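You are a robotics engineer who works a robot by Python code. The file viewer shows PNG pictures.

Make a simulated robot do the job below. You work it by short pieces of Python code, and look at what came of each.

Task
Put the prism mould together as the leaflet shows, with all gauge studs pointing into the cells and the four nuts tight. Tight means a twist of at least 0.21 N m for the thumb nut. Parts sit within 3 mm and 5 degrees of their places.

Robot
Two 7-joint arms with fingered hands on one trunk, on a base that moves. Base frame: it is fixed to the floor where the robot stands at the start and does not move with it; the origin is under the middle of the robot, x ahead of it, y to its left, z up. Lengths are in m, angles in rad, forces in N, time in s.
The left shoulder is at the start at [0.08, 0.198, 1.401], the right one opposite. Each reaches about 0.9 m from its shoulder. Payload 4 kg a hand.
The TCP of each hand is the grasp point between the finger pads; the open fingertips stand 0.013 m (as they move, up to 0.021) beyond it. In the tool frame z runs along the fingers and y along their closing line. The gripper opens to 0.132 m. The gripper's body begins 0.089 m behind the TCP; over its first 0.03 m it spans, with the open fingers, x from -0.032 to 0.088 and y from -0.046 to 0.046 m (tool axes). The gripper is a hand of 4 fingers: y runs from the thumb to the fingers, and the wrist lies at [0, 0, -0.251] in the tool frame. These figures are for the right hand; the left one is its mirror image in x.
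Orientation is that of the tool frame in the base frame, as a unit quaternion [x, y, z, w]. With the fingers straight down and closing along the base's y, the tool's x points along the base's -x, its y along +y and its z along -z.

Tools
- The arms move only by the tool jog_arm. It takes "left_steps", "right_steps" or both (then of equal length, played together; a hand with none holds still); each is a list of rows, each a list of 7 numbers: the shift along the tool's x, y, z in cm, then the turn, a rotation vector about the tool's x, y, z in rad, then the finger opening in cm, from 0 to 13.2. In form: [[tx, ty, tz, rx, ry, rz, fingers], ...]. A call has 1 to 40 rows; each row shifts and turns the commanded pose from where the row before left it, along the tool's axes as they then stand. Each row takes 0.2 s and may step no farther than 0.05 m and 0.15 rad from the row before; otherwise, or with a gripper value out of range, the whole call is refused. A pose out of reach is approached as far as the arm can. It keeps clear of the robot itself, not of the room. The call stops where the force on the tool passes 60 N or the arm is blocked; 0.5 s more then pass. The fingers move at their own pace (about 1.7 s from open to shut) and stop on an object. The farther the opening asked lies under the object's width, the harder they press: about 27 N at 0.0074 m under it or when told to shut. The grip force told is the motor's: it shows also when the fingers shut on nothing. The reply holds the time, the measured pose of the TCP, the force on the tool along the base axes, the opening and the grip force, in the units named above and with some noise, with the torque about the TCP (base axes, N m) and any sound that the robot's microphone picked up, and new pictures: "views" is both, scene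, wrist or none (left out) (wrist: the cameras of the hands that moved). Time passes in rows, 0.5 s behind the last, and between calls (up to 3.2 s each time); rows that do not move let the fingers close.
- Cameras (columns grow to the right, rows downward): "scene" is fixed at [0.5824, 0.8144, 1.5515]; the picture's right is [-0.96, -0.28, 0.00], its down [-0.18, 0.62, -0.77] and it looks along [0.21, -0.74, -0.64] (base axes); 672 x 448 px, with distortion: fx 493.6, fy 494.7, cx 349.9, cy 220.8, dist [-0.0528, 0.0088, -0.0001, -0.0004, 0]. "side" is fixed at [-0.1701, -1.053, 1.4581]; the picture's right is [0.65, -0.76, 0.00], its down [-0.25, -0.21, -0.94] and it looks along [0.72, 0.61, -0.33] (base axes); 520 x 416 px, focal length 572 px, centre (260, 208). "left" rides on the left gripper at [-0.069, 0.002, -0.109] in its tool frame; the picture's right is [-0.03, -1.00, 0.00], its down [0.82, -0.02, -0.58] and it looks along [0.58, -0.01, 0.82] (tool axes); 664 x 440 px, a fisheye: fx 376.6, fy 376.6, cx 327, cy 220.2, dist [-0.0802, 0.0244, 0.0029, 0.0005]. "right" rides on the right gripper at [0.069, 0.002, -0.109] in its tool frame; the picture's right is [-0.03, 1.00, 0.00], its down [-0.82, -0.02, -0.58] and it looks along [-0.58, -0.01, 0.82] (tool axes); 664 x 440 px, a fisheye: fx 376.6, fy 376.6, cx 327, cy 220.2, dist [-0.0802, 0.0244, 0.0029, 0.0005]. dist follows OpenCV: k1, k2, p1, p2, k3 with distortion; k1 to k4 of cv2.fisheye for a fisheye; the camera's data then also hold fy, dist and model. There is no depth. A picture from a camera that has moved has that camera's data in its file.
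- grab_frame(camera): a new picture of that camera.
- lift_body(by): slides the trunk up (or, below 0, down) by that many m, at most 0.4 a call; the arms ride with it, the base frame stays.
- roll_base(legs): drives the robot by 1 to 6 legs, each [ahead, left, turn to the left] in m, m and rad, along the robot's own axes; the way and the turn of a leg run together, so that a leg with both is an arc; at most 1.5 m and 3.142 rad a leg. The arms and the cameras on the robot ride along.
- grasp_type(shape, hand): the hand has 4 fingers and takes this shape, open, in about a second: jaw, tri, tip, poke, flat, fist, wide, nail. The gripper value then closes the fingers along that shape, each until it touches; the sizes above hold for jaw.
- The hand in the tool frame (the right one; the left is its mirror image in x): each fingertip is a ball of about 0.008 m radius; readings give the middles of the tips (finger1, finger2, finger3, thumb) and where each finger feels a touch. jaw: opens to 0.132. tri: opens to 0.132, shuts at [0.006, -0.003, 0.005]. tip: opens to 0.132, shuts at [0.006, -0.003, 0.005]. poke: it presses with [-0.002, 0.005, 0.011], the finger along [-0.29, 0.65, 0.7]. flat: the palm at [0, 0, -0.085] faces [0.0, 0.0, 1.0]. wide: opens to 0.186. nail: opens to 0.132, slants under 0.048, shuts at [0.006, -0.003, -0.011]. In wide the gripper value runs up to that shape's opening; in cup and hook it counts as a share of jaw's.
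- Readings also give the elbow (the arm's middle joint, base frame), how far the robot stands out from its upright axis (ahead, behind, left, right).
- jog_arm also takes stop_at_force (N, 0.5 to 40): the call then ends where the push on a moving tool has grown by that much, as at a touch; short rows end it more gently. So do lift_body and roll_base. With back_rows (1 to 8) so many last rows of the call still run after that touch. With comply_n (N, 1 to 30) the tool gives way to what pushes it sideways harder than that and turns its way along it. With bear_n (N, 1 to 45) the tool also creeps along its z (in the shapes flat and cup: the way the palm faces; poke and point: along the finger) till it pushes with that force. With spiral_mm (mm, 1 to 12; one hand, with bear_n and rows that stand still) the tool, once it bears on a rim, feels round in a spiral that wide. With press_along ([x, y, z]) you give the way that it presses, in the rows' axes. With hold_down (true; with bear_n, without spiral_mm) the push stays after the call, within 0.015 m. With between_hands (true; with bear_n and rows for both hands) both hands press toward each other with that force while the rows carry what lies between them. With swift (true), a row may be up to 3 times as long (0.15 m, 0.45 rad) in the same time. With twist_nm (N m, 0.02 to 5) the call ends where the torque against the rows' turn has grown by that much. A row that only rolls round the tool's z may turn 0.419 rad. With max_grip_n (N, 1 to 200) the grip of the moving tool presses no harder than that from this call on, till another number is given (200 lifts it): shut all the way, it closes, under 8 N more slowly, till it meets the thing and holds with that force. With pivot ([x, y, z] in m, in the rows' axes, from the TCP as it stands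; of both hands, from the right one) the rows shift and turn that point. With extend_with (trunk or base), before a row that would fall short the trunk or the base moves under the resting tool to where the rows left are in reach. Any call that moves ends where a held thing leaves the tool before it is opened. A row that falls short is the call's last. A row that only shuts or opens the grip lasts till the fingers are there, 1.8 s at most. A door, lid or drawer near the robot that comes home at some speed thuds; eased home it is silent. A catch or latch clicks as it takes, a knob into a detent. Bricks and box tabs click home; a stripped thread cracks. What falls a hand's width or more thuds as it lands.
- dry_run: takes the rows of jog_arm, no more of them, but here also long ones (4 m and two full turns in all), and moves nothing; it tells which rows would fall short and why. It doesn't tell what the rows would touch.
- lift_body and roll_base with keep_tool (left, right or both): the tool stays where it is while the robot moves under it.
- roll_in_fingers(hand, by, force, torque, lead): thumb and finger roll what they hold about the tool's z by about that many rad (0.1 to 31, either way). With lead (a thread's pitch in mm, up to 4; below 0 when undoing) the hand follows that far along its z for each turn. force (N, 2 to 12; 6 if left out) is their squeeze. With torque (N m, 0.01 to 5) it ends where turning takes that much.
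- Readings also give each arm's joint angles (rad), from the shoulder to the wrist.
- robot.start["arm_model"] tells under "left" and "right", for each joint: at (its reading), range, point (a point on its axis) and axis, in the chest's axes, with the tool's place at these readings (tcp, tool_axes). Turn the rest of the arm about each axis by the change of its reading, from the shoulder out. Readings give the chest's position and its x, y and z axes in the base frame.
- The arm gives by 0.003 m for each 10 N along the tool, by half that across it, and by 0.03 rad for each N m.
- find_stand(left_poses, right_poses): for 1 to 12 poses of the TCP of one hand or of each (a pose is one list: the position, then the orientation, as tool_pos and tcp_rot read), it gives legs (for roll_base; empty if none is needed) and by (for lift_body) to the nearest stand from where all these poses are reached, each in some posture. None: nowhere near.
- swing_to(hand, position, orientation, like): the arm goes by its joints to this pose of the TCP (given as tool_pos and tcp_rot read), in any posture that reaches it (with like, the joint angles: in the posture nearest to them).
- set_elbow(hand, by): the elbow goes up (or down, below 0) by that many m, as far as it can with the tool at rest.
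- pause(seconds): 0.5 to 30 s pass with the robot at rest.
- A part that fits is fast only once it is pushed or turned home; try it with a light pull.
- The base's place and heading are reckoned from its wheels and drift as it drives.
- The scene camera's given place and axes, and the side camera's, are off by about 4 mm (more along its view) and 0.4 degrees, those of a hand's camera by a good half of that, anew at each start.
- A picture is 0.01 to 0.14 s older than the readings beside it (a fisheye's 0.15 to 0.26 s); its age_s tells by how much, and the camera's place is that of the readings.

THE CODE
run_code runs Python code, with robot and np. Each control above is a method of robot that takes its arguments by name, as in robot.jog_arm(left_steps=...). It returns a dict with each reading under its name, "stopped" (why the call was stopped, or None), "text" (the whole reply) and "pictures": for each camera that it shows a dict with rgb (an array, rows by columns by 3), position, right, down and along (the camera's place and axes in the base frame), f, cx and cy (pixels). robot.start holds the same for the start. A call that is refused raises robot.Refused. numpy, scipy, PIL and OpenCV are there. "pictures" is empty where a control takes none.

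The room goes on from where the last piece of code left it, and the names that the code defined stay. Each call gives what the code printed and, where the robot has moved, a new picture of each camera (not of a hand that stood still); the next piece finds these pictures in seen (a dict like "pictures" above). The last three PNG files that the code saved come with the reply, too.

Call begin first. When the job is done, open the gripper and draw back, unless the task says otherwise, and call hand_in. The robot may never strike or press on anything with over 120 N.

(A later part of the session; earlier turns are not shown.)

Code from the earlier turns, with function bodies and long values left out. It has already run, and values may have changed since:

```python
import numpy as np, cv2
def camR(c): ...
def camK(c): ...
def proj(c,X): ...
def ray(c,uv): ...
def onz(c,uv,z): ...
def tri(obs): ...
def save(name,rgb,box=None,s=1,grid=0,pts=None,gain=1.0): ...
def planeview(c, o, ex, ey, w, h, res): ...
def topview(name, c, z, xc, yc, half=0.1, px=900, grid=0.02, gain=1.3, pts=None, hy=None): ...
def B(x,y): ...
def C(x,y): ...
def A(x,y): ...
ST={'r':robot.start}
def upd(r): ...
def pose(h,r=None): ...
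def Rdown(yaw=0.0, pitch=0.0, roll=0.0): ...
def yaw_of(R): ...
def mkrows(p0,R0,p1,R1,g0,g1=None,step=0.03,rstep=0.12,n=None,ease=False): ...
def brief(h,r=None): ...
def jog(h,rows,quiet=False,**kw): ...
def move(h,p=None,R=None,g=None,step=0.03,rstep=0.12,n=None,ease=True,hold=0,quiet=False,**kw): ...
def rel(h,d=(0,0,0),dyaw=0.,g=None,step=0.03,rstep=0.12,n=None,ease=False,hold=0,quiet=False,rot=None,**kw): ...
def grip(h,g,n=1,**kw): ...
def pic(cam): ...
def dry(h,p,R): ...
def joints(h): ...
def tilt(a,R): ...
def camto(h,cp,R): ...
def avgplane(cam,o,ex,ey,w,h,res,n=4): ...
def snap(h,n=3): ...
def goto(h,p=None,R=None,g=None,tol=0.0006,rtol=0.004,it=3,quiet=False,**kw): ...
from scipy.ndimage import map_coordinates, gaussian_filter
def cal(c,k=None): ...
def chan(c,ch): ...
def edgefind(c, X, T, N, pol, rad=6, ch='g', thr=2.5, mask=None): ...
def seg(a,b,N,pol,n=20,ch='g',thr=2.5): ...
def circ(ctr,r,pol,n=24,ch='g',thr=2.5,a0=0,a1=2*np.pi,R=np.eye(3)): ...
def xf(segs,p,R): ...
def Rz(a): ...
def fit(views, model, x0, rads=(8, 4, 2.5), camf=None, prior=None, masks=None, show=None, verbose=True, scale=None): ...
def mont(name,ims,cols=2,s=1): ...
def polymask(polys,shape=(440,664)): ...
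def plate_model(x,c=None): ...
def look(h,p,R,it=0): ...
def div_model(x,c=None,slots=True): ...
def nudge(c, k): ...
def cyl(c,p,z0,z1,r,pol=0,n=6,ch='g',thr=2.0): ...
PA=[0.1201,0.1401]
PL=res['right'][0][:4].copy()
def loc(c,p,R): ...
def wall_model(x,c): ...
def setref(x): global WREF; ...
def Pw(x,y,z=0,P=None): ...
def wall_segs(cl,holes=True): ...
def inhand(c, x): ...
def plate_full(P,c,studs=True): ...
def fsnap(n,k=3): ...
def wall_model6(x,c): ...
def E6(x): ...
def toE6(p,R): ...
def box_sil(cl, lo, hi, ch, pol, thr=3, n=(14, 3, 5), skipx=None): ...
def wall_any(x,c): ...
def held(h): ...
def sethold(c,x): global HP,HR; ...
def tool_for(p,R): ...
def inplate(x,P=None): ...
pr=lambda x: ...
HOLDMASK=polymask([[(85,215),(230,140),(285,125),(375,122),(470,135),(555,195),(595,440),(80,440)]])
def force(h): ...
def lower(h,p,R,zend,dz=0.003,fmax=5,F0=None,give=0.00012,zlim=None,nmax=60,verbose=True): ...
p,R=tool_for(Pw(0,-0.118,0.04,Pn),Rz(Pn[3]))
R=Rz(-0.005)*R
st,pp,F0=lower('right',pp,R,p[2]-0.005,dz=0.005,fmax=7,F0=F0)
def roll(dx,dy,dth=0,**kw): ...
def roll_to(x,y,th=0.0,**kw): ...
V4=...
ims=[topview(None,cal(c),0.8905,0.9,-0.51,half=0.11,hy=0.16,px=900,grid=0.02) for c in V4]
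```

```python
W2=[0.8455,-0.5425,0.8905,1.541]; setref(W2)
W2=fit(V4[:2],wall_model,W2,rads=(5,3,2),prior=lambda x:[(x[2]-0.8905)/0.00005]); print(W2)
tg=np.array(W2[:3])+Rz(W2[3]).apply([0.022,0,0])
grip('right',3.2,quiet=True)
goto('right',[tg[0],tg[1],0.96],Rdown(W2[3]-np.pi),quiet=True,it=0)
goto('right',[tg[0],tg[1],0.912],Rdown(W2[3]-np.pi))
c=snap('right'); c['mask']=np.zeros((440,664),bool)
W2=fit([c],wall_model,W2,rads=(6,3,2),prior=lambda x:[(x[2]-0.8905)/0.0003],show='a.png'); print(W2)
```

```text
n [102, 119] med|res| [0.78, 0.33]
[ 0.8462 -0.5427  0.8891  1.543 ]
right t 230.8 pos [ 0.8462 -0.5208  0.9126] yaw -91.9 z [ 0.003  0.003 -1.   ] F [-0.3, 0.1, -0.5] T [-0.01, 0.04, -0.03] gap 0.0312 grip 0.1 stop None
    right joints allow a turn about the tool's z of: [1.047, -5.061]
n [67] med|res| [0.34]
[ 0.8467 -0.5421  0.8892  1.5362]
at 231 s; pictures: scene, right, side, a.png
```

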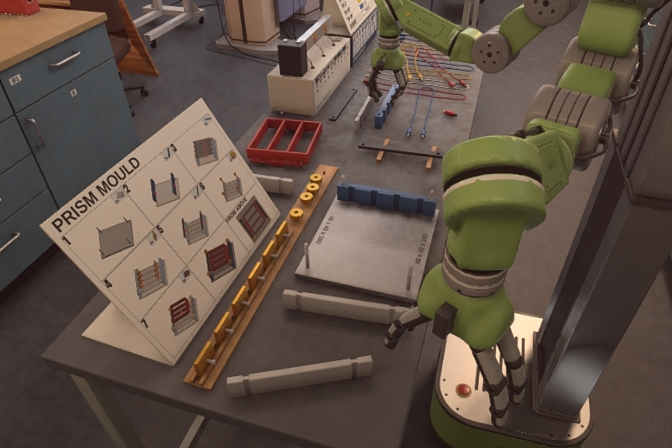

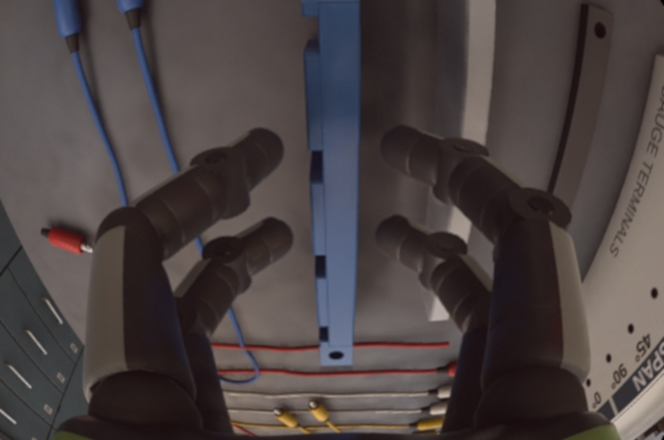

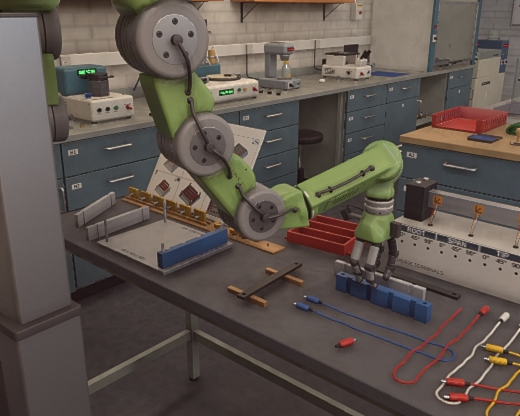

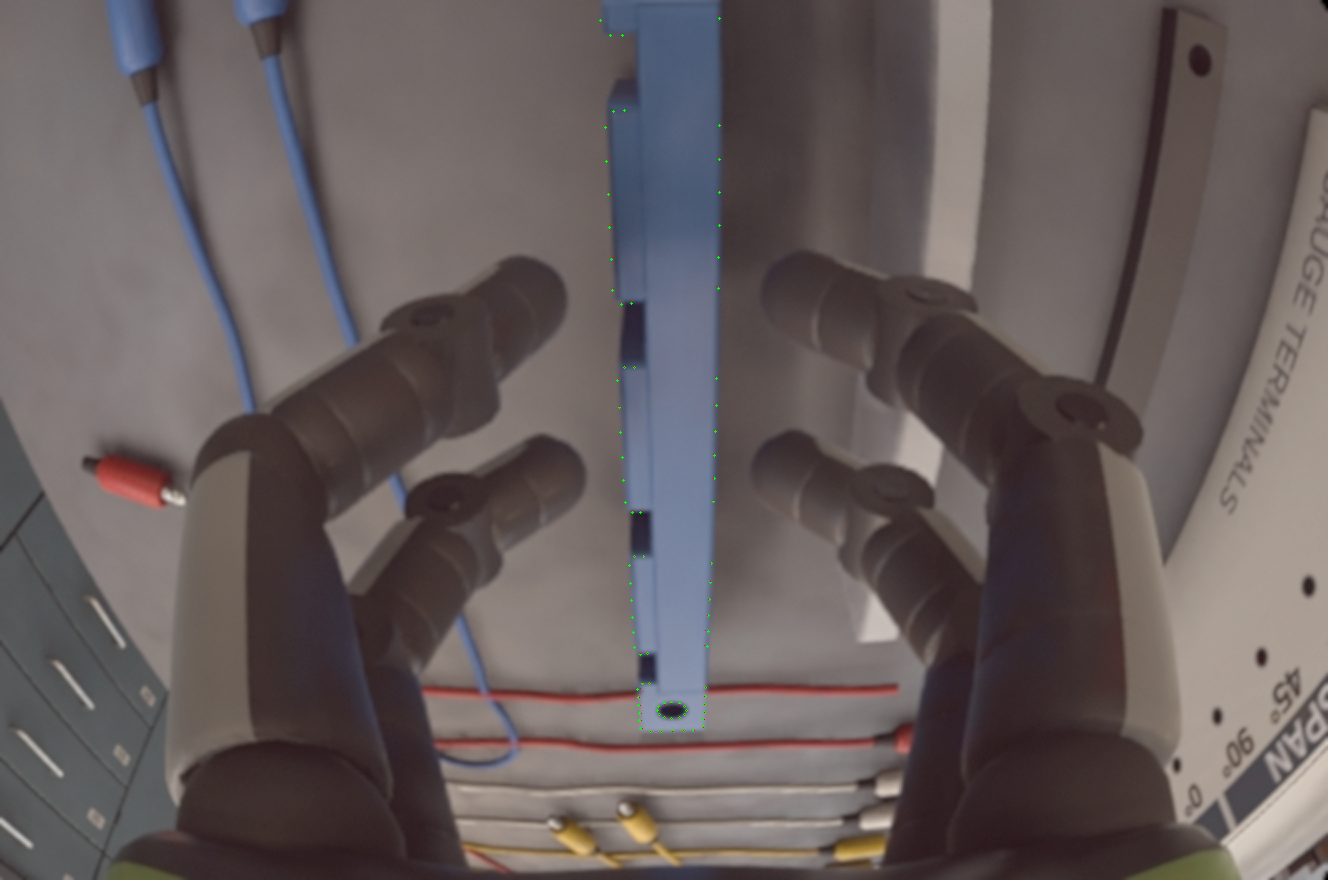

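```python
s=open('util4.py').read()
s=s.replace("            if prior is not None: out.append(prior(x))","            fs=max(0.4,rad/6); out=[np.sign(o)*fs*np.sqrt(np.log1p((o/fs)**2)) for o in out]\n            if prior is not None: out.append(prior(x))").replace("loss='cauchy',f_scale=max(0.4,rad/6),","")
i=s.index('def fit(');j=s.index('def mont(')
open('util9.py','w').write(s[i:j]); exec(s[i:j])
tg=np.array(W2[:3])+Rz(1.541).apply([0.022,0,0])
st,pp,F0=lower('right',[tg[0],tg[1],0.883],Rdown(1.540-np.pi),0.8835,dz=0.012,fmax=3,give=0)
if st=='end':
    grip('right',0.0,quiet=True); grip('right',0.0,n=2)
    gp=pose('right')
    c0=snap('right')
    rel('right',[0,0,0.015],step=0.005,quiet=True); rel('right',[0,0,0.085],ease=True,step=0.02,hold=3)
    c=snap('right'); c['mask']=np.zeros((440,664),bool)
    HP=gp[1].inv().apply(np.r_[W2[:2],0.8895]-gp[0]); HR=gp[1].inv()*Rz(W2[3])
    w0=toE6(*held('right')); setref(w0)
    w=fit([c],wall_any,w0,rads=(6,3,2),prior=lambda x:[(x[2]-w0[2])/0.002,x[4]/0.05,x[5]/0.05],show='a.png'); print(w0,w)
```

```text
z 0.9012 exy [0.4 1.9] erot [ 0.003 -0.003 -0.003] F [ 0.5  0.3 -0.1] T [0.03, 0.01, -0.01] 
  z 0.8895 exy [0.1 1. ] erot [-0.004 -0.001  0.005] F [0.  0.2 0.2] T [0.0, -0.03, -0.01] 
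  z 0.8814 exy [-0.2 -1.6] erot [ 0.004  0.001 -0.003] F [ 0.2  0.6 -0.7] T [-0.01, -0.01, -0.01] 
right t 241.0 pos [ 0.8478 -0.522   0.8805] yaw -91.9 z [ 0.     0.006 -1.   ] F [0.1, 0.4, -0.6] T [0.08, 0.01, 0.0] gap 0.0166 grip 27.3 stop None
    right_touch: [[0.0176, 0.0101, 0.004], [-0.0184, 0.0096, 0.0047], [-0.0183, -0.009, 0.0048], [0.0191, -0.0093, 0.0044]]
    right joints allow a turn about the tool's z of: [0.873, -5.061]
right t 245.3 pos [ 0.8479 -0.5224  0.9799] yaw -91.8 z [-0.006  0.    -1.   ] F [-0.5, 0.9, -4.5] T [0.12, -0.01, -0.01] gap 0.0162 grip 26.5 stop None
    right_touch: [[0.0182, 0.0096, 0.004], [-0.0181, 0.0095, 0.0047], [-0.0179, -0.0101, 0.0046], [0.0191, -0.0099, 0.0036]]
    right joints allow a turn about the tool's z of: [1.396, -5.061]
n [59] med|res| [0.38]
[ 0.847  -0.5424  0.989   1.539   0.0057  0.0056] [ 0.8454 -0.5416  0.9895  1.5294 -0.0041  0.0138]
at 245 s; pictures: scene, right, side, a.png
```

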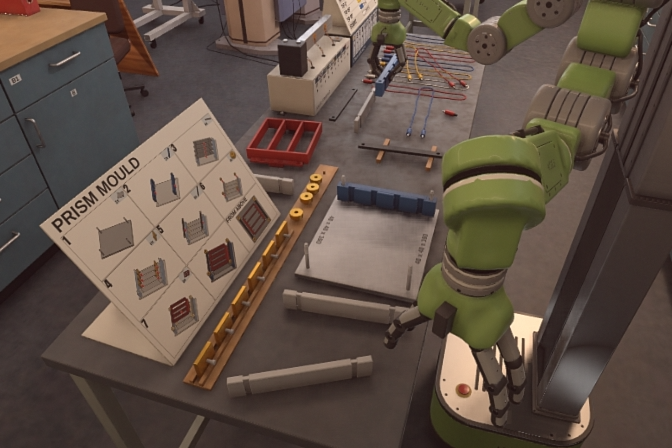

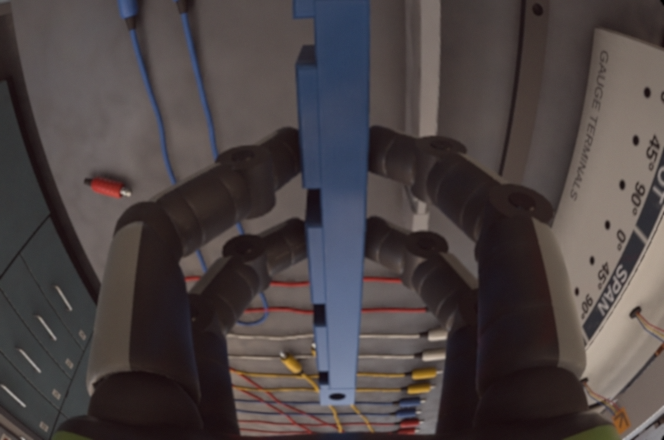

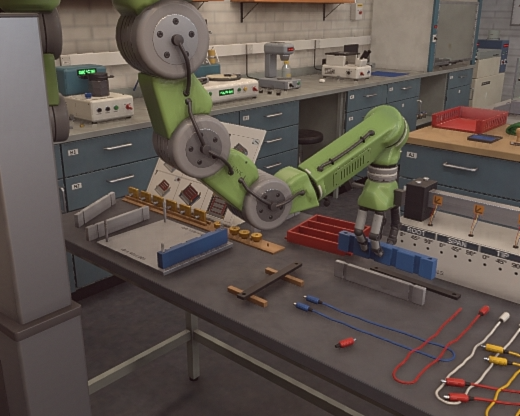

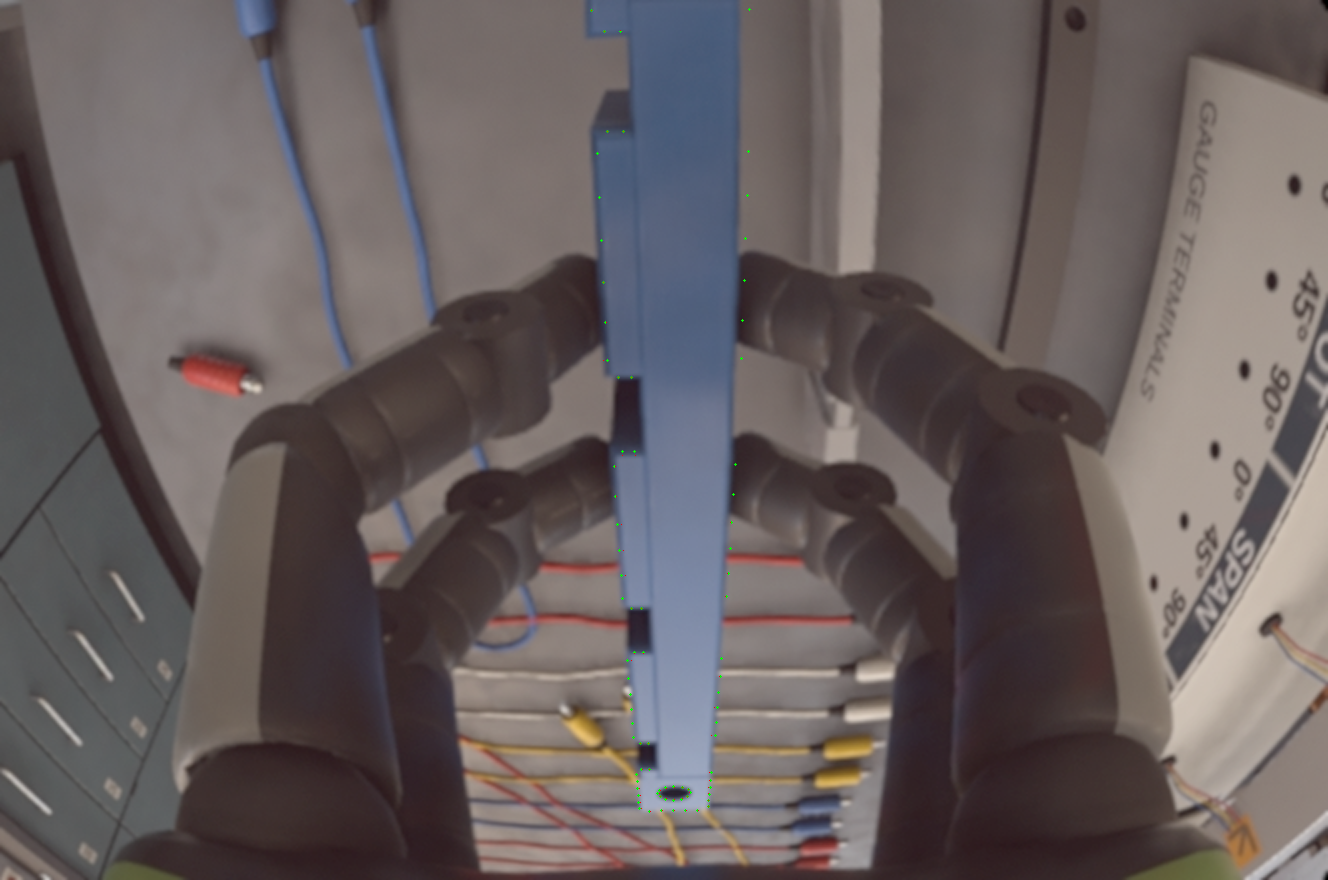

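```python
s=open('util4.py').read()
i=s.index('def edgefind(');j=s.index('def seg(')
e=s[i:j]
e=e.replace("g=chan(c,ch); H,W=g.shape","gs=[chan(c,k) for k in ('r','gg','bb')] if ch=='c' else [chan(c,ch)]; H,W=gs[0].shape")
e=e.replace("""    prof=0
    for a in(-1,0,1):
        q=u[:,None,:]+n[:,None,:]*s[None,:,None]+t[:,None,:]*a
        prof=prof+map_coordinates(g,[q[...,1],q[...,0]],order=1,mode='nearest')/3
    d=(prof[:,4:]-prof[:,:-4]); ss=s[2:-2]
    d=np.abs(d) if pol==0 else d*pol
""","""    ds=[]
    for g in gs:
        prof=0
        for a in(-1,0,1):
            q=u[:,None,:]+n[:,None,:]*s[None,:,None]+t[:,None,:]*a
            prof=prof+map_coordinates(g,[q[...,1],q[...,0]],order=1,mode='nearest')/3
        ds.append(prof[:,4:]-prof[:,:-4])
    ss=s[2:-2]
    d=np.sqrt(np.mean(np.array(ds)**2,0)) if (pol==0 or ch=='c') else ds[0]*pol
""")
e+='''
def chan(c,ch):
    key='_'+ch; raw=c.get('raw',c)
    if key not in c and not (key in raw and raw['rgb'] is c['rgb']):
        f=c['rgb'].astype(float)
        g={'g':f.mean(2),'r':f[...,0],'gg':f[...,1],'bb':f[...,2],'b':f[...,2]-f[...,0],'y':(f[...,0]+f[...,1])/2-f[...,2],'red':f[...,0]-f[...,1]}[ch]
        (raw if raw['rgb'] is c['rgb'] else c)[key]=gaussian_filter(g,0.6)
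    return c[key] if key in c else raw[key]
def wall_segs(cl,holes=True):
    S=[]; t=0.010; L=0.112; H=0.04
    lands=[(-0.110,-0.088),(-0.068,-0.036),(-0.016,0.016),(0.036,0.068),(0.088,0.110)]
    for s in(1,-1):
        vis=cl[1]*s>t
        for a,b in lands:
            if not vis: S.append(seg([a,s*t,0],[b,s*t,0],[0,s,0],0,8,'c',3))
            else:
                S.append(seg([a,s*t,-H],[b,s*t,-H],[0,s,-1],0,5,'c',3))
                if cl[1]*s>t+0.02: S.append(seg([a,s*t,0],[b,s*t,0],[0,s,0],-1,5,'g',3))
        if cl[0]*s<L: S.append(seg([s*L,-0.007,0],[s*L,0.007,0],[s,0,0],0,5,'c',3))
        if holes: S.append(circ([s*0.1,0,0],0.0045,1,12,'g',4))
    for g in(-.078,-.026,.026,.078):
        for s in(1,-1): S.append(seg([g+s*.007,.0065,0],[g+s*.007,.0085,0],[s,0,0],1,2,'bb',4))
    return S
'''
open('util10.py','w').write(e); exec(e)
w=fit([c],wall_any,w0,rads=(8,5,3,2),prior=lambda x:[(x[2]-w0[2])/0.002,x[4]/0.05,x[5]/0.05],show='b.png'); print(w0,w)
sethold(c,w)
rel('right',[0,0,0.04],quiet=True)
move('right',[0.82,-0.25,1.03],Rdown(0),step=0.02,rstep=0.08)
roll_to(0.28,0.0)
p,R=tool_for(Pw(0,0.118,0.063+0.04+0.02),Rz(PL[3]+np.pi))
move('right',[p[0],p[1],1.03],R,step=0.025,quiet=True)
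goto('right',p,R); upd(robot.pause(seconds=0.5))
c=snap('right'); c['mask']=np.zeros((440,664),bool)
w0=toE6(*held('right')); setref(w0)
w=fit([c],wall_any,w0,rads=(6,3,2),prior=lambda x:[(x[2]-w0[2])/0.002,x[4]/0.05,x[5]/0.05],show='a.png'); print(w0,w)
c['mask']=HOLDMASK
Pn=fit([c],lambda x,c:plate_full(x,c),PL,rads=(10,5,3,2),prior=lambda x:(x-PL)/[.005,.005,.001,.01]*.3,show='c.png'); print(Pn,PL,'rel',inplate(w,Pn))
```

```text
n [82] med|res| [0.37]
[ 0.847  -0.5424  0.989   1.539   0.0057  0.0056] [ 0.8449 -0.5418  0.9887  1.5352  0.0023  0.0279]
right t 251.6 pos [ 0.8213 -0.2507  1.0298] yaw 0.1 z [ 0.004  0.002 -1.   ] F [0.5, 0.1, -3.9] T [-0.02, 0.06, -0.02] gap 0.0164 grip 27.2 stop None
    right_touch: [[0.0178, 0.0093, 0.0041], [-0.0184, 0.0101, 0.0044], [-0.0177, -0.0101, 0.0055], [0.0188, -0.0105, 0.0042]]
    right joints allow a turn about the tool's z of: [2.443, -4.014]
base [0.2795, -0.0007, 0.004] None
right t 259.9 pos [0.7293 0.1774 0.9766] yaw -1.1 z [ 0.    0.02 -1.  ] F [-1.0, 0.6, -4.0] T [0.01, 0.1, 0.0] gap 0.0164 grip 27.6 stop None
    right_touch: [[0.0178, 0.01, 0.0033], [-0.0181, 0.01, 0.004], [-0.0175, -0.0092, 0.0053], [0.019, -0.0095, 0.0043]]
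    right joints allow a turn about the tool's z of: [1.571, -4.712]
n [90] med|res| [0.21]
[ 0.7489  0.1744  0.9853  3.1171 -0.0001  0.0023] [ 0.7502  0.1763  0.9832  3.1182 -0.0109  0.002 ]
n [21] med|res| [0.18]
[ 0.7473  0.0601  0.8632 -0.0265] [ 0.7463  0.0557  0.8623 -0.0208] rel [-0.0002  0.1162  0.1201  3.1446 -0.0109  0.002 ]
at 260 s; pictures: scene, right, left, side, b.png, a.png, c.png
```

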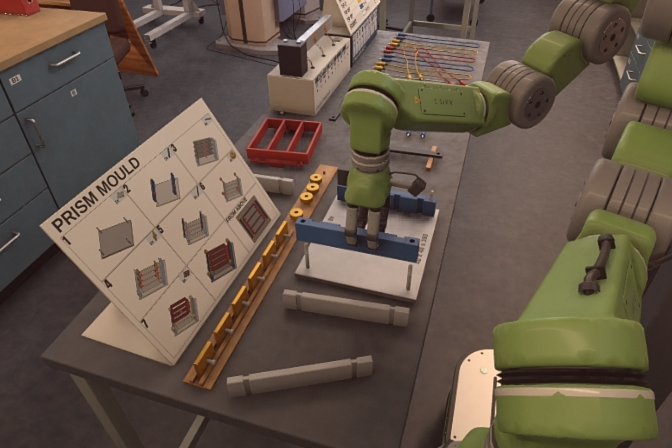

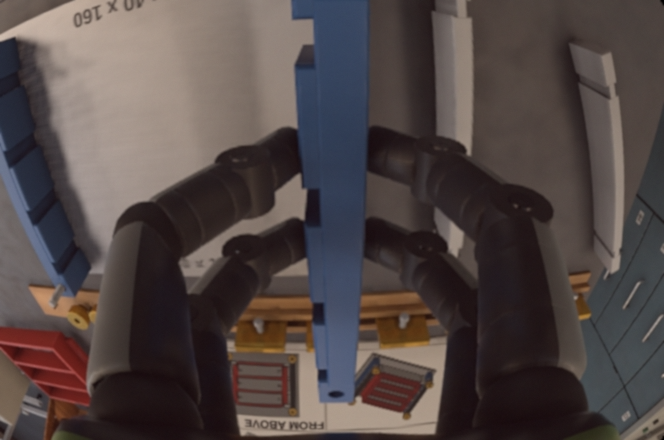

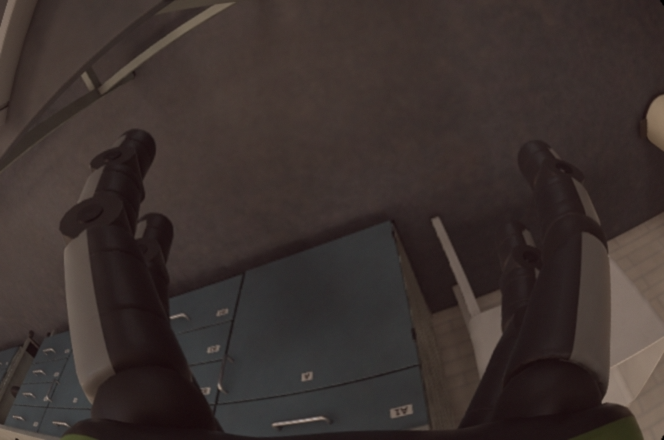

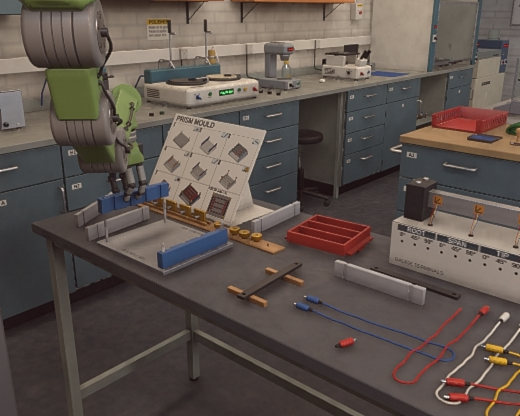

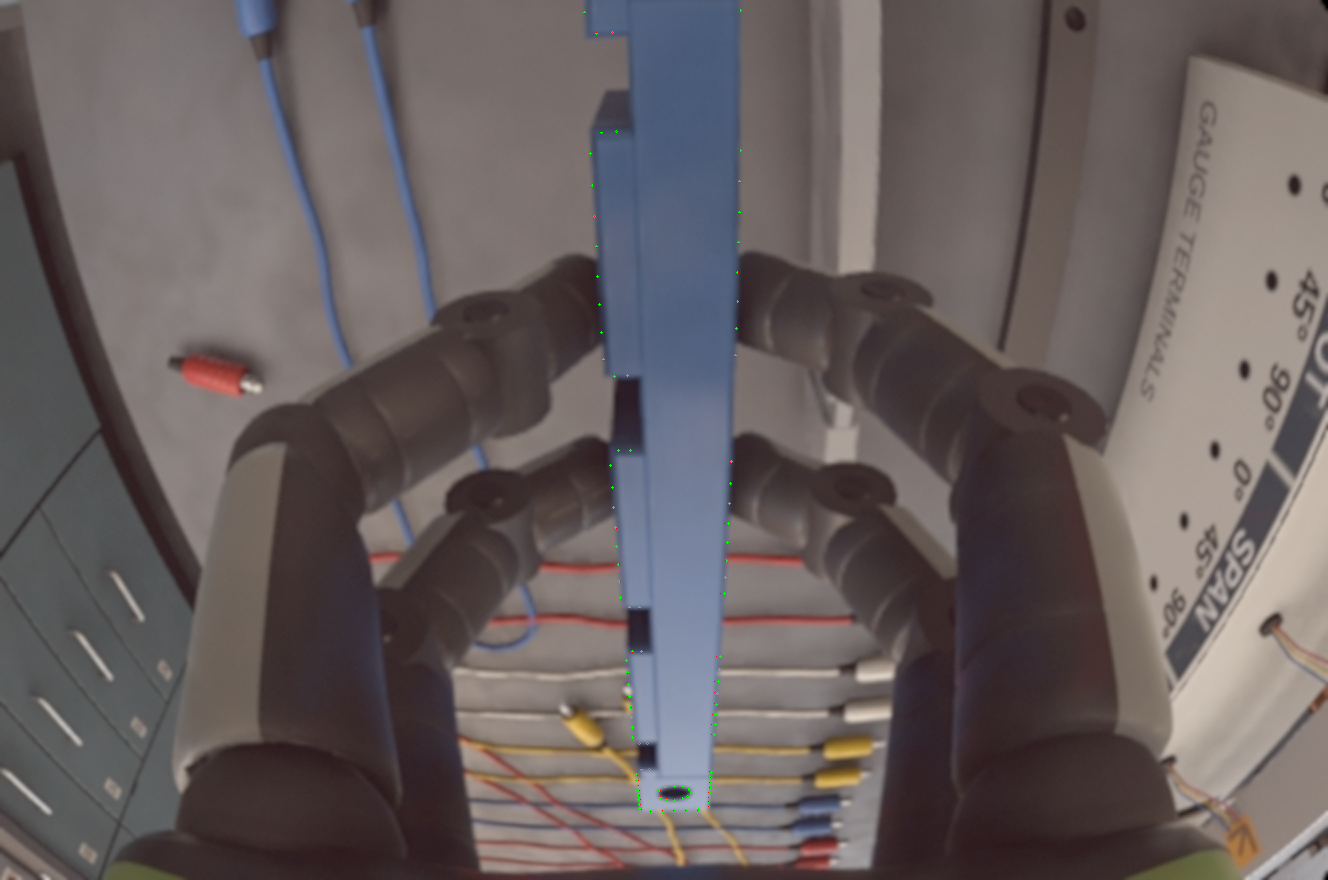

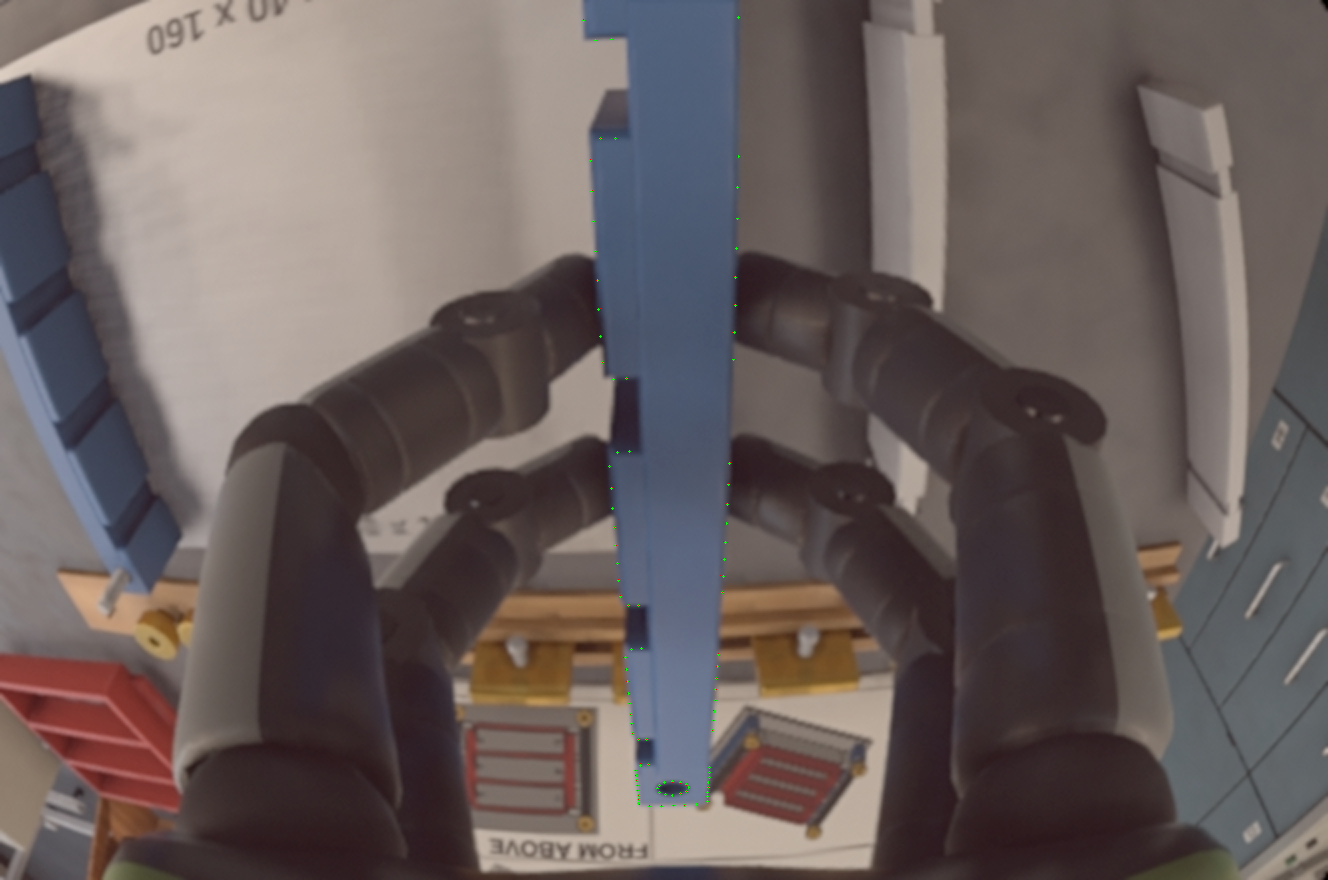

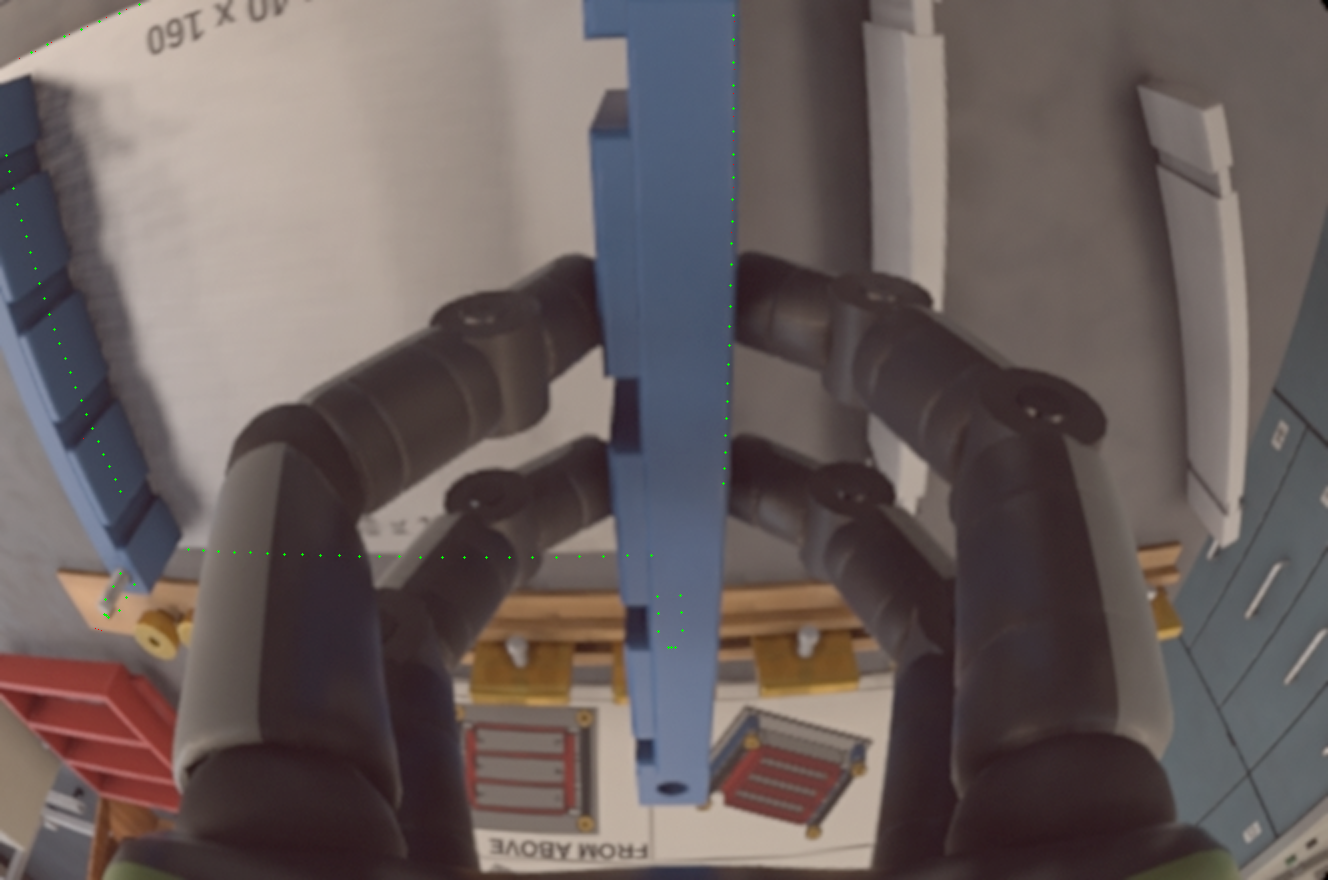

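```python
def fitheld(c,model,show=None,rads=(6,3,2),sz=0.001,sp=0.03,sr=0.003,views=None):
    w0=toE6(*held(c['cam'])); setref(w0)
    return fit([c],model,w0,rads=rads,prior=lambda x:[(x[2]-w0[2])/sz,(x[4]-w0[4])/sp,(x[5]-w0[5])/sr],show=show)
HR=gp[1].inv()*Rz(W2[3]); HP=gp[1].inv().apply(np.r_[W2[:2],0.8895]-gp[0])
c['mask']=np.zeros((440,664),bool)
w=fitheld(c,wall_any,rads=(8,5,3,2)); sethold(c,w); print(w,HP,HR.as_euler('ZYX'))
p,R=tool_for(Pw(0,0.118,0.063+0.04+0.02),Rz(PL[3]+np.pi))
move('right',p+[0,-0.045,0],R,quiet=True); move('right',p+[0,-0.03,0],R,quiet=True,hold=3)
c=snap('right'); 
WM=polymask([[(285,0),(378,0),(378,440),(285,440)]])
c['mask']=(HOLDMASK&~polymask([[(186,262),(205,262),(205,285),(186,285)]]))|WM
def plate_part(P,c,edges='xXyY',studs=((1,1),(1,-1),(-1,1),(-1,-1)),ylim=.8):
    a,b=PA; S=[]
    if 'X' in edges: S.append(seg([a,-b*ylim,0],[a,b*ylim,0],[1,0,0],-1,50))
    if 'x' in edges: S.append(seg([-a,-b*ylim,0],[-a,b*ylim,0],[-1,0,0],-1,50))
    if 'Y' in edges: S.append(seg([-a*.7,b,0],[a*.7,b,0],[0,1,0],-1,30))
    if 'y' in edges: S.append(seg([-a*.7,-b,0],[a*.7,-b,0],[0,-1,0],-1,30))
    S=xf(S,P[:3],Rz(P[3]))
    for sx,sy in studs:
        q=Pw(sx*.1,sy*.118,0,P); S+=cyl(c,q,P[2]+0.046,P[2]+0.058,0.004,-1,4)
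    return S
Pn=fit([c],lambda x,c:plate_part(x,c,'xXY',[(1,-1)],.7),PL,rads=(10,5,3,2),prior=lambda x:(x-PL)/[.005,.005,.0005,.01]*.3,show='c.png'); print(Pn,PL)
p,R=tool_for(Pw(0,0.118,0.063+0.04+0.008,Pn),Rz(Pn[3]+np.pi))
goto('right',p,R,it=1); upd(robot.pause(seconds=0.5))
c=snap('right'); c['mask']=np.zeros((440,664),bool); w=fitheld(c,wall_any); sethold(c,w); print('wrist',inplate(w,Pn))
cs,cd=fsnap('scene'),fsnap('side')
w0=np.r_[Pw(*inplate(w,Pn)[:3]),PL[3]+np.pi,0,0]; setref(w0)
w2=fit([cs,cd],wall_any,w0,rads=(4,2,1.5),camf=lambda x,c,i:c,prior=lambda x:[x[5]/0.001]); print('fixed',inplate(w2))
save('b.png',cs['rgb'],(280,190,440,310),7,pts=proj(cs,np.vstack([s['X'] for s in wall_any(w2,cs)])[::3]))
```

```text
n [87] med|res| [0.23]
[ 0.7499  0.1763  0.9841  3.1175 -0.0179 -0.0201] [-0.0205 -0.0005 -0.0076] [0.0044 0.0156 3.1414]
n [20] med|res| [0.05]
[ 0.7456  0.0555  0.8626 -0.0175] [ 0.7463  0.0557  0.8623 -0.0208]
right t 264.8 pos [0.7267 0.1751 0.9659] yaw -0.6 z [ 0.018  0.01  -1.   ] F [0.8, 0.2, -3.9] T [-0.02, 0.08, -0.02] gap 0.0159 grip 27.1 stop None
    right_touch: [[0.0178, 0.0097, 0.0045], [-0.0175, 0.0096, 0.0042], [-0.0186, -0.0095, 0.0048], [0.0178, -0.0095, 0.0043]]
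    right joints allow a turn about the tool's z of: [1.571, -4.712]
n [89] med|res| [0.23]
wrist [ 0.0006  0.1191  0.1102  3.1555  0.0078 -0.0104]
n [80, 73] med|res| [0.12, 0.45]
fixed [0.     0.1188 0.1107 3.1552 0.0061 0.    ]
at 265 s; pictures: scene, right, side, c.png, b.png
```

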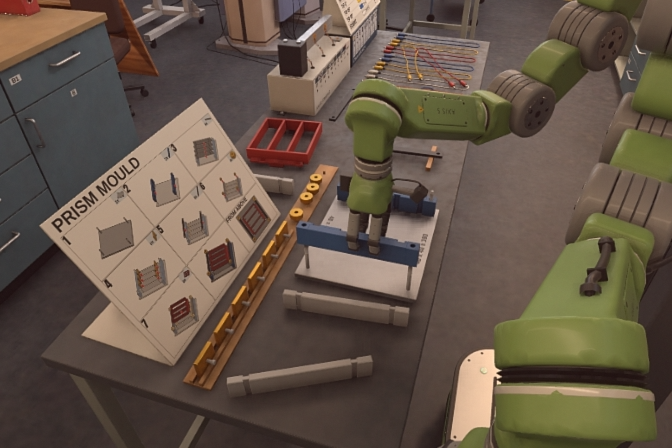

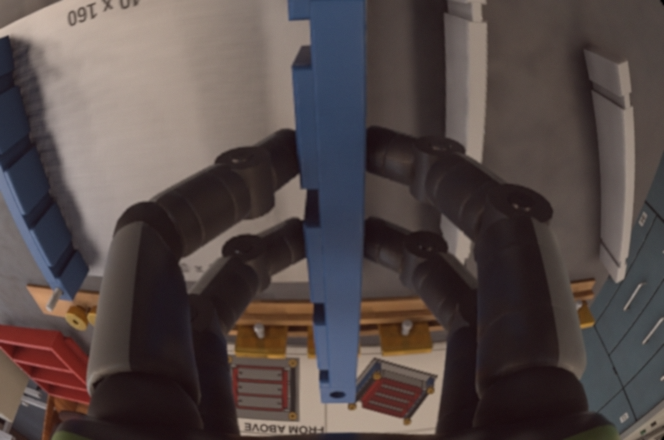

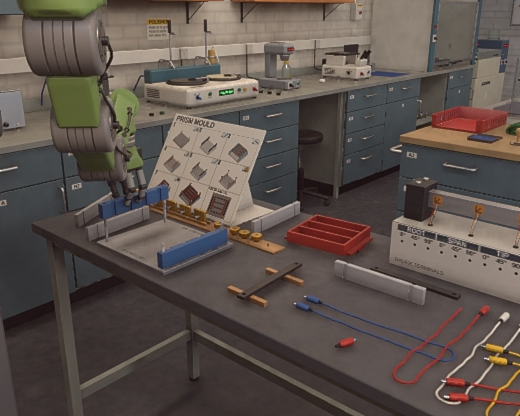

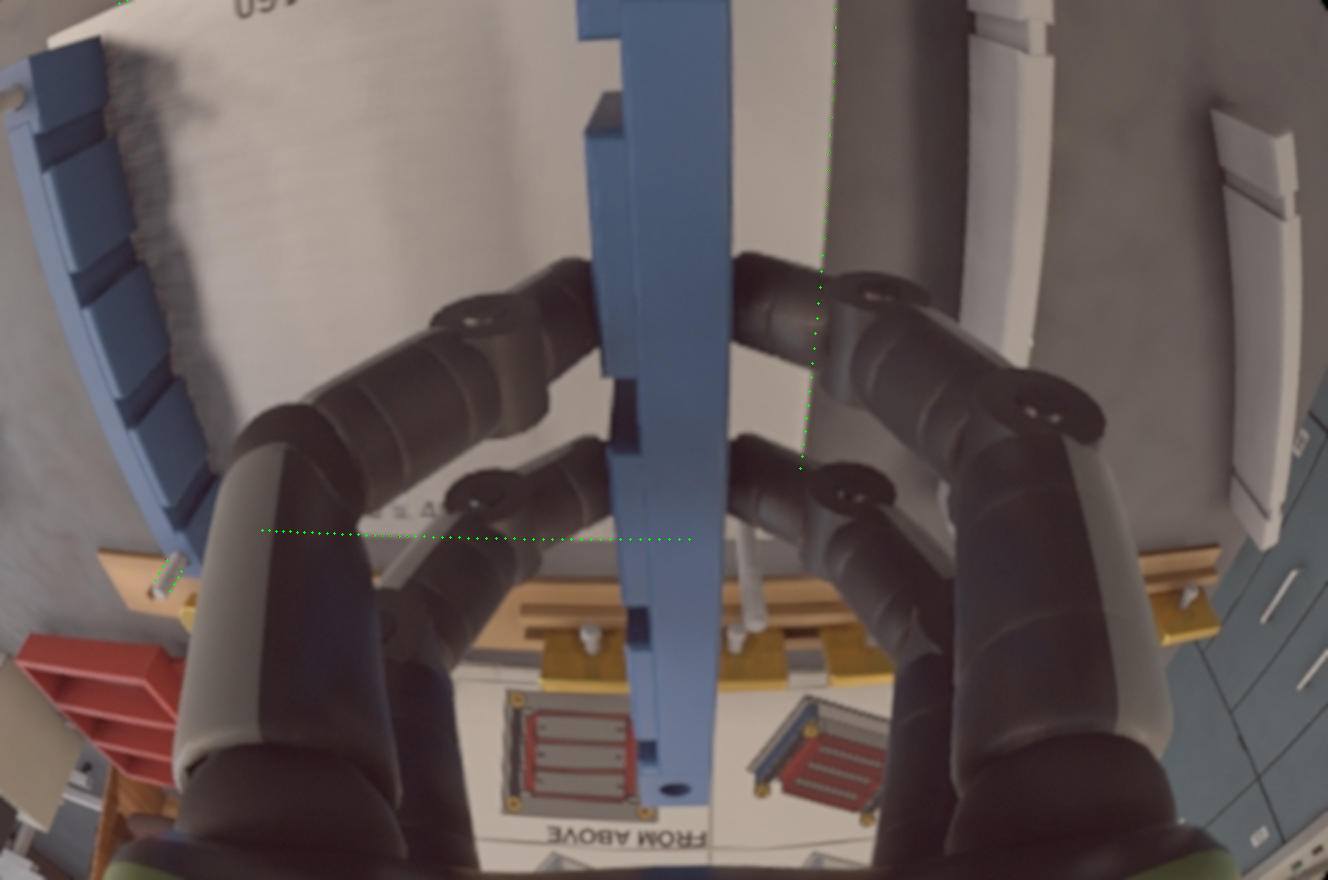

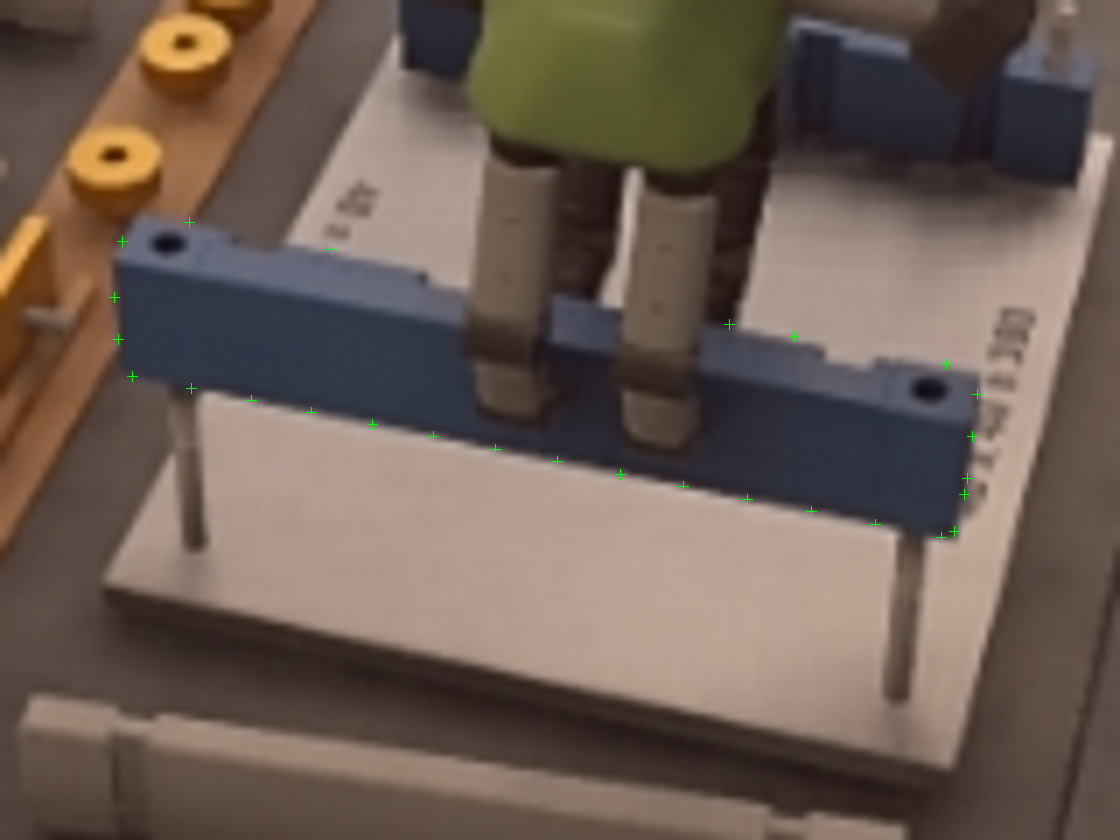

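```python
p,R=tool_for(Pw(0,0.118,0.04,Pn),Rz(Pn[3]+np.pi)); print(p)
goto('right',[p[0],p[1],pose('right')[0][2]-0.002],R,it=2)
st,pp,F0=lower('right',p,R,p[2]+0.045,dz=0.003,fmax=4); print(st)
if st=='end':
    st,pp,F0=lower('right',pp,R,p[2]-0.005,dz=0.005,fmax=7,F0=F0); print(st)
```

```text
[0.7261 0.1742 0.8958]
right t 267.5 pos [0.7277 0.1747 0.9644] yaw -1.8 z [ 0.004  0.002 -1.   ] F [0.6, -0.1, -3.4] T [0.05, 0.09, 0.01] gap 0.0159 grip 26.7 stop None
    right_touch: [[0.0183, 0.0105, 0.0044], [-0.0181, 0.0101, 0.0047], [-0.0186, -0.0104, 0.0049], [0.019, -0.0089, 0.0044]]
    right joints allow a turn about the tool's z of: [1.571, -4.712]
  z 0.9612 exy [0.7 0.1] erot [-0.006 -0.004 -0.   ] F [-0.2 -0.5  0.1] T [0.0, 0.07, 0.02] 
  z 0.9572 exy [0.9 0.3] erot [ 0.001  0.004 -0.   ] F [0.1 0.1 0.2] T [0.0, 0.11, -0.02] 
  z 0.9554 exy [-0.4 -0.7] erot [ 0.     0.002 -0.   ] F [1.8 0.1 2.9] T [0.04, 0.03, -0.01] stopped in row 5 (right hand): the force on the tool changed by as much as was asked; the commanded pose now lies on the row's line, as far along as the tool got
stop
at 273 s; pictures: scene, right, side
```

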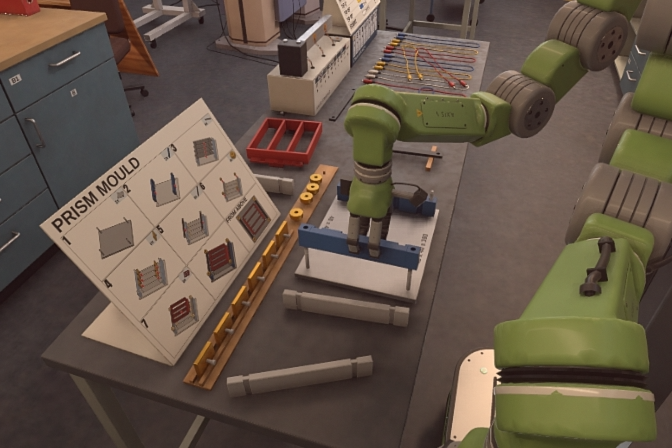

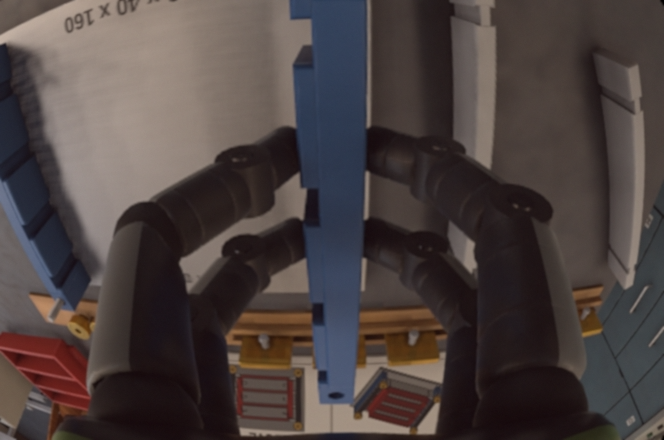

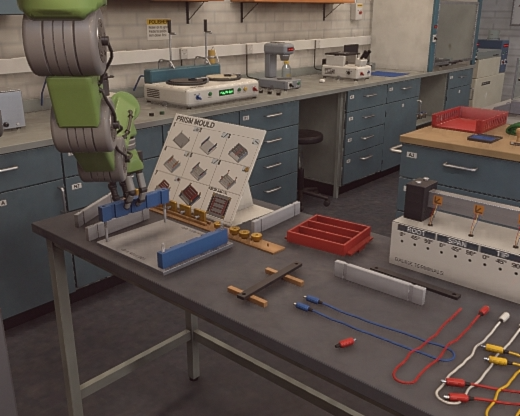

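```python
def fixedfit(model,w0,prior=None,rads=(4,2,1.5)):
    cs,cd=fsnap('scene'),fsnap('side'); setref(w0)
    w2=fit([cs,cd],model,w0,rads=rads,camf=lambda x,c,i:c,prior=prior or (lambda x:[(x[5]-w0[5])/0.001])); print('fixed',inplate(w2)); return w2
fixedfit(wall_any,np.r_[Pw(0,0.118,0.1),PL[3]+np.pi,0,0])
pp[0]+=0.0008
st,pp,F0=lower('right',pp,R,p[2]+0.045,dz=0.002,fmax=5,F0=F0); print(st)
if st=='end':
    st,pp,F0=lower('right',pp,R,p[2]-0.005,dz=0.005,fmax=7,F0=F0); print(st)
```

```text
n [80, 68] med|res| [0.18, 0.44]
fixed [-0.001   0.1168  0.1026  3.1305 -0.0029  0.    ]
  z 0.9544 exy [-0.  -0.4] erot [ 0.001  0.004 -0.   ] F [0.2 0.6 0.2] T [0.03, 0.08, 0.05] 
  z 0.9518 exy [-0.7  1.2] erot [0.002 0.    0.002] F [-0.2  0.   0.2] T [0.01, 0.1, 0.01] 
  z 0.9514 exy [ 0.3 -0.3] erot [0.004 0.    0.004] F [-0.2 -0.1  0.4] T [0.03, 0.1, -0.03] 
  z 0.9490 exy [-0.2 -0.1] erot [ 0.004  0.002 -0.   ] F [ 0.2 -0.3  0.1] T [0.01, 0.07, 0.03] 
  z 0.9462 exy [ 0.5 -0.2] erot [-0.006 -0.002 -0.006] F [ 0.3 -0.1  0.5] T [0.01, 0.09, 0.07] 
  z 0.9443 exy [1.6 0.1] erot [-0.004 -0.004 -0.004] F [-0.1 -0.1 -0.1] T [-0.01, 0.09, 0.03] 
  z 0.9428 exy [-0.3 -0.2] erot [0.004 0.002 0.004] F [1.3 0.6 0.3] T [0.04, 0.02, -0.06] 
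  z 0.9398 exy [-0.5 -0.8] erot [-0.002 -0.004  0.002] F [-0.3  0.   0.4] T [-0.01, 0.07, -0.04] 
end
  z 0.9357 exy [-0.7  0.5] erot [-0.002 -0.006  0.002] F [ 0.  -0.   0.2] T [-0.03, 0.06, -0.04] 
  z 0.9301 exy [ 0.5 -0.9] erot [ 0.003  0.004 -0.   ] F [ 0.2  0.3 -0. ] T [-0.02, 0.09, 0.13] 
  z 0.9252 exy [ 0.2 -0. ] erot [-0.002  0.    -0.   ] F [ 1.2 -1.5  0.6] T [-0.04, 0.1, 0.05] 
  z 0.9206 exy [-0.2  0.7] erot [ 0.     0.    -0.002] F [ 1.2 -1.   0.5] T [-0.01, 0.07, 0.06] 
  z 0.9150 exy [-0.1  0.8] erot [ 0.     0.    -0.002] F [-0.3  0.   0. ] T [0.0, 0.09, 0.06] 
  z 0.9104 exy [-0.1  0.3] erot [ 0.002  0.002 -0.   ] F [-0.   0.3  0.3] T [-0.01, 0.09, 0.08] 
  z 0.9048 exy [0.5 1.3] erot [ 0.002  0.    -0.004] F [-0.1  0.6 -0.2] T [0.03, 0.1, 0.05] 
  z 0.9003 exy [-0.2  0.1] erot [-0.01  0.   -0.  ] F [0.  0.3 0. ] T [0.0, 0.06, 0.05] 
  z 0.8954 exy [-0.4 -1. ] erot [ 0.002 -0.004  0.004] F [-0.3  0.5  1.1] T [-0.02, -0.01, 0.03] 
  z 0.8958 exy [0.7 0.5] erot [ 0.    -0.004 -0.   ] F [0.9 1.1 2.6] T [-0.02, 0.0, 0.03] stopped in row 4 (right hand): the force on the tool changed by as much as was asked; the commanded pose now lies on the row's line, as far along as the tool got
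stop
at 298 s; pictures: scene, right, side
```

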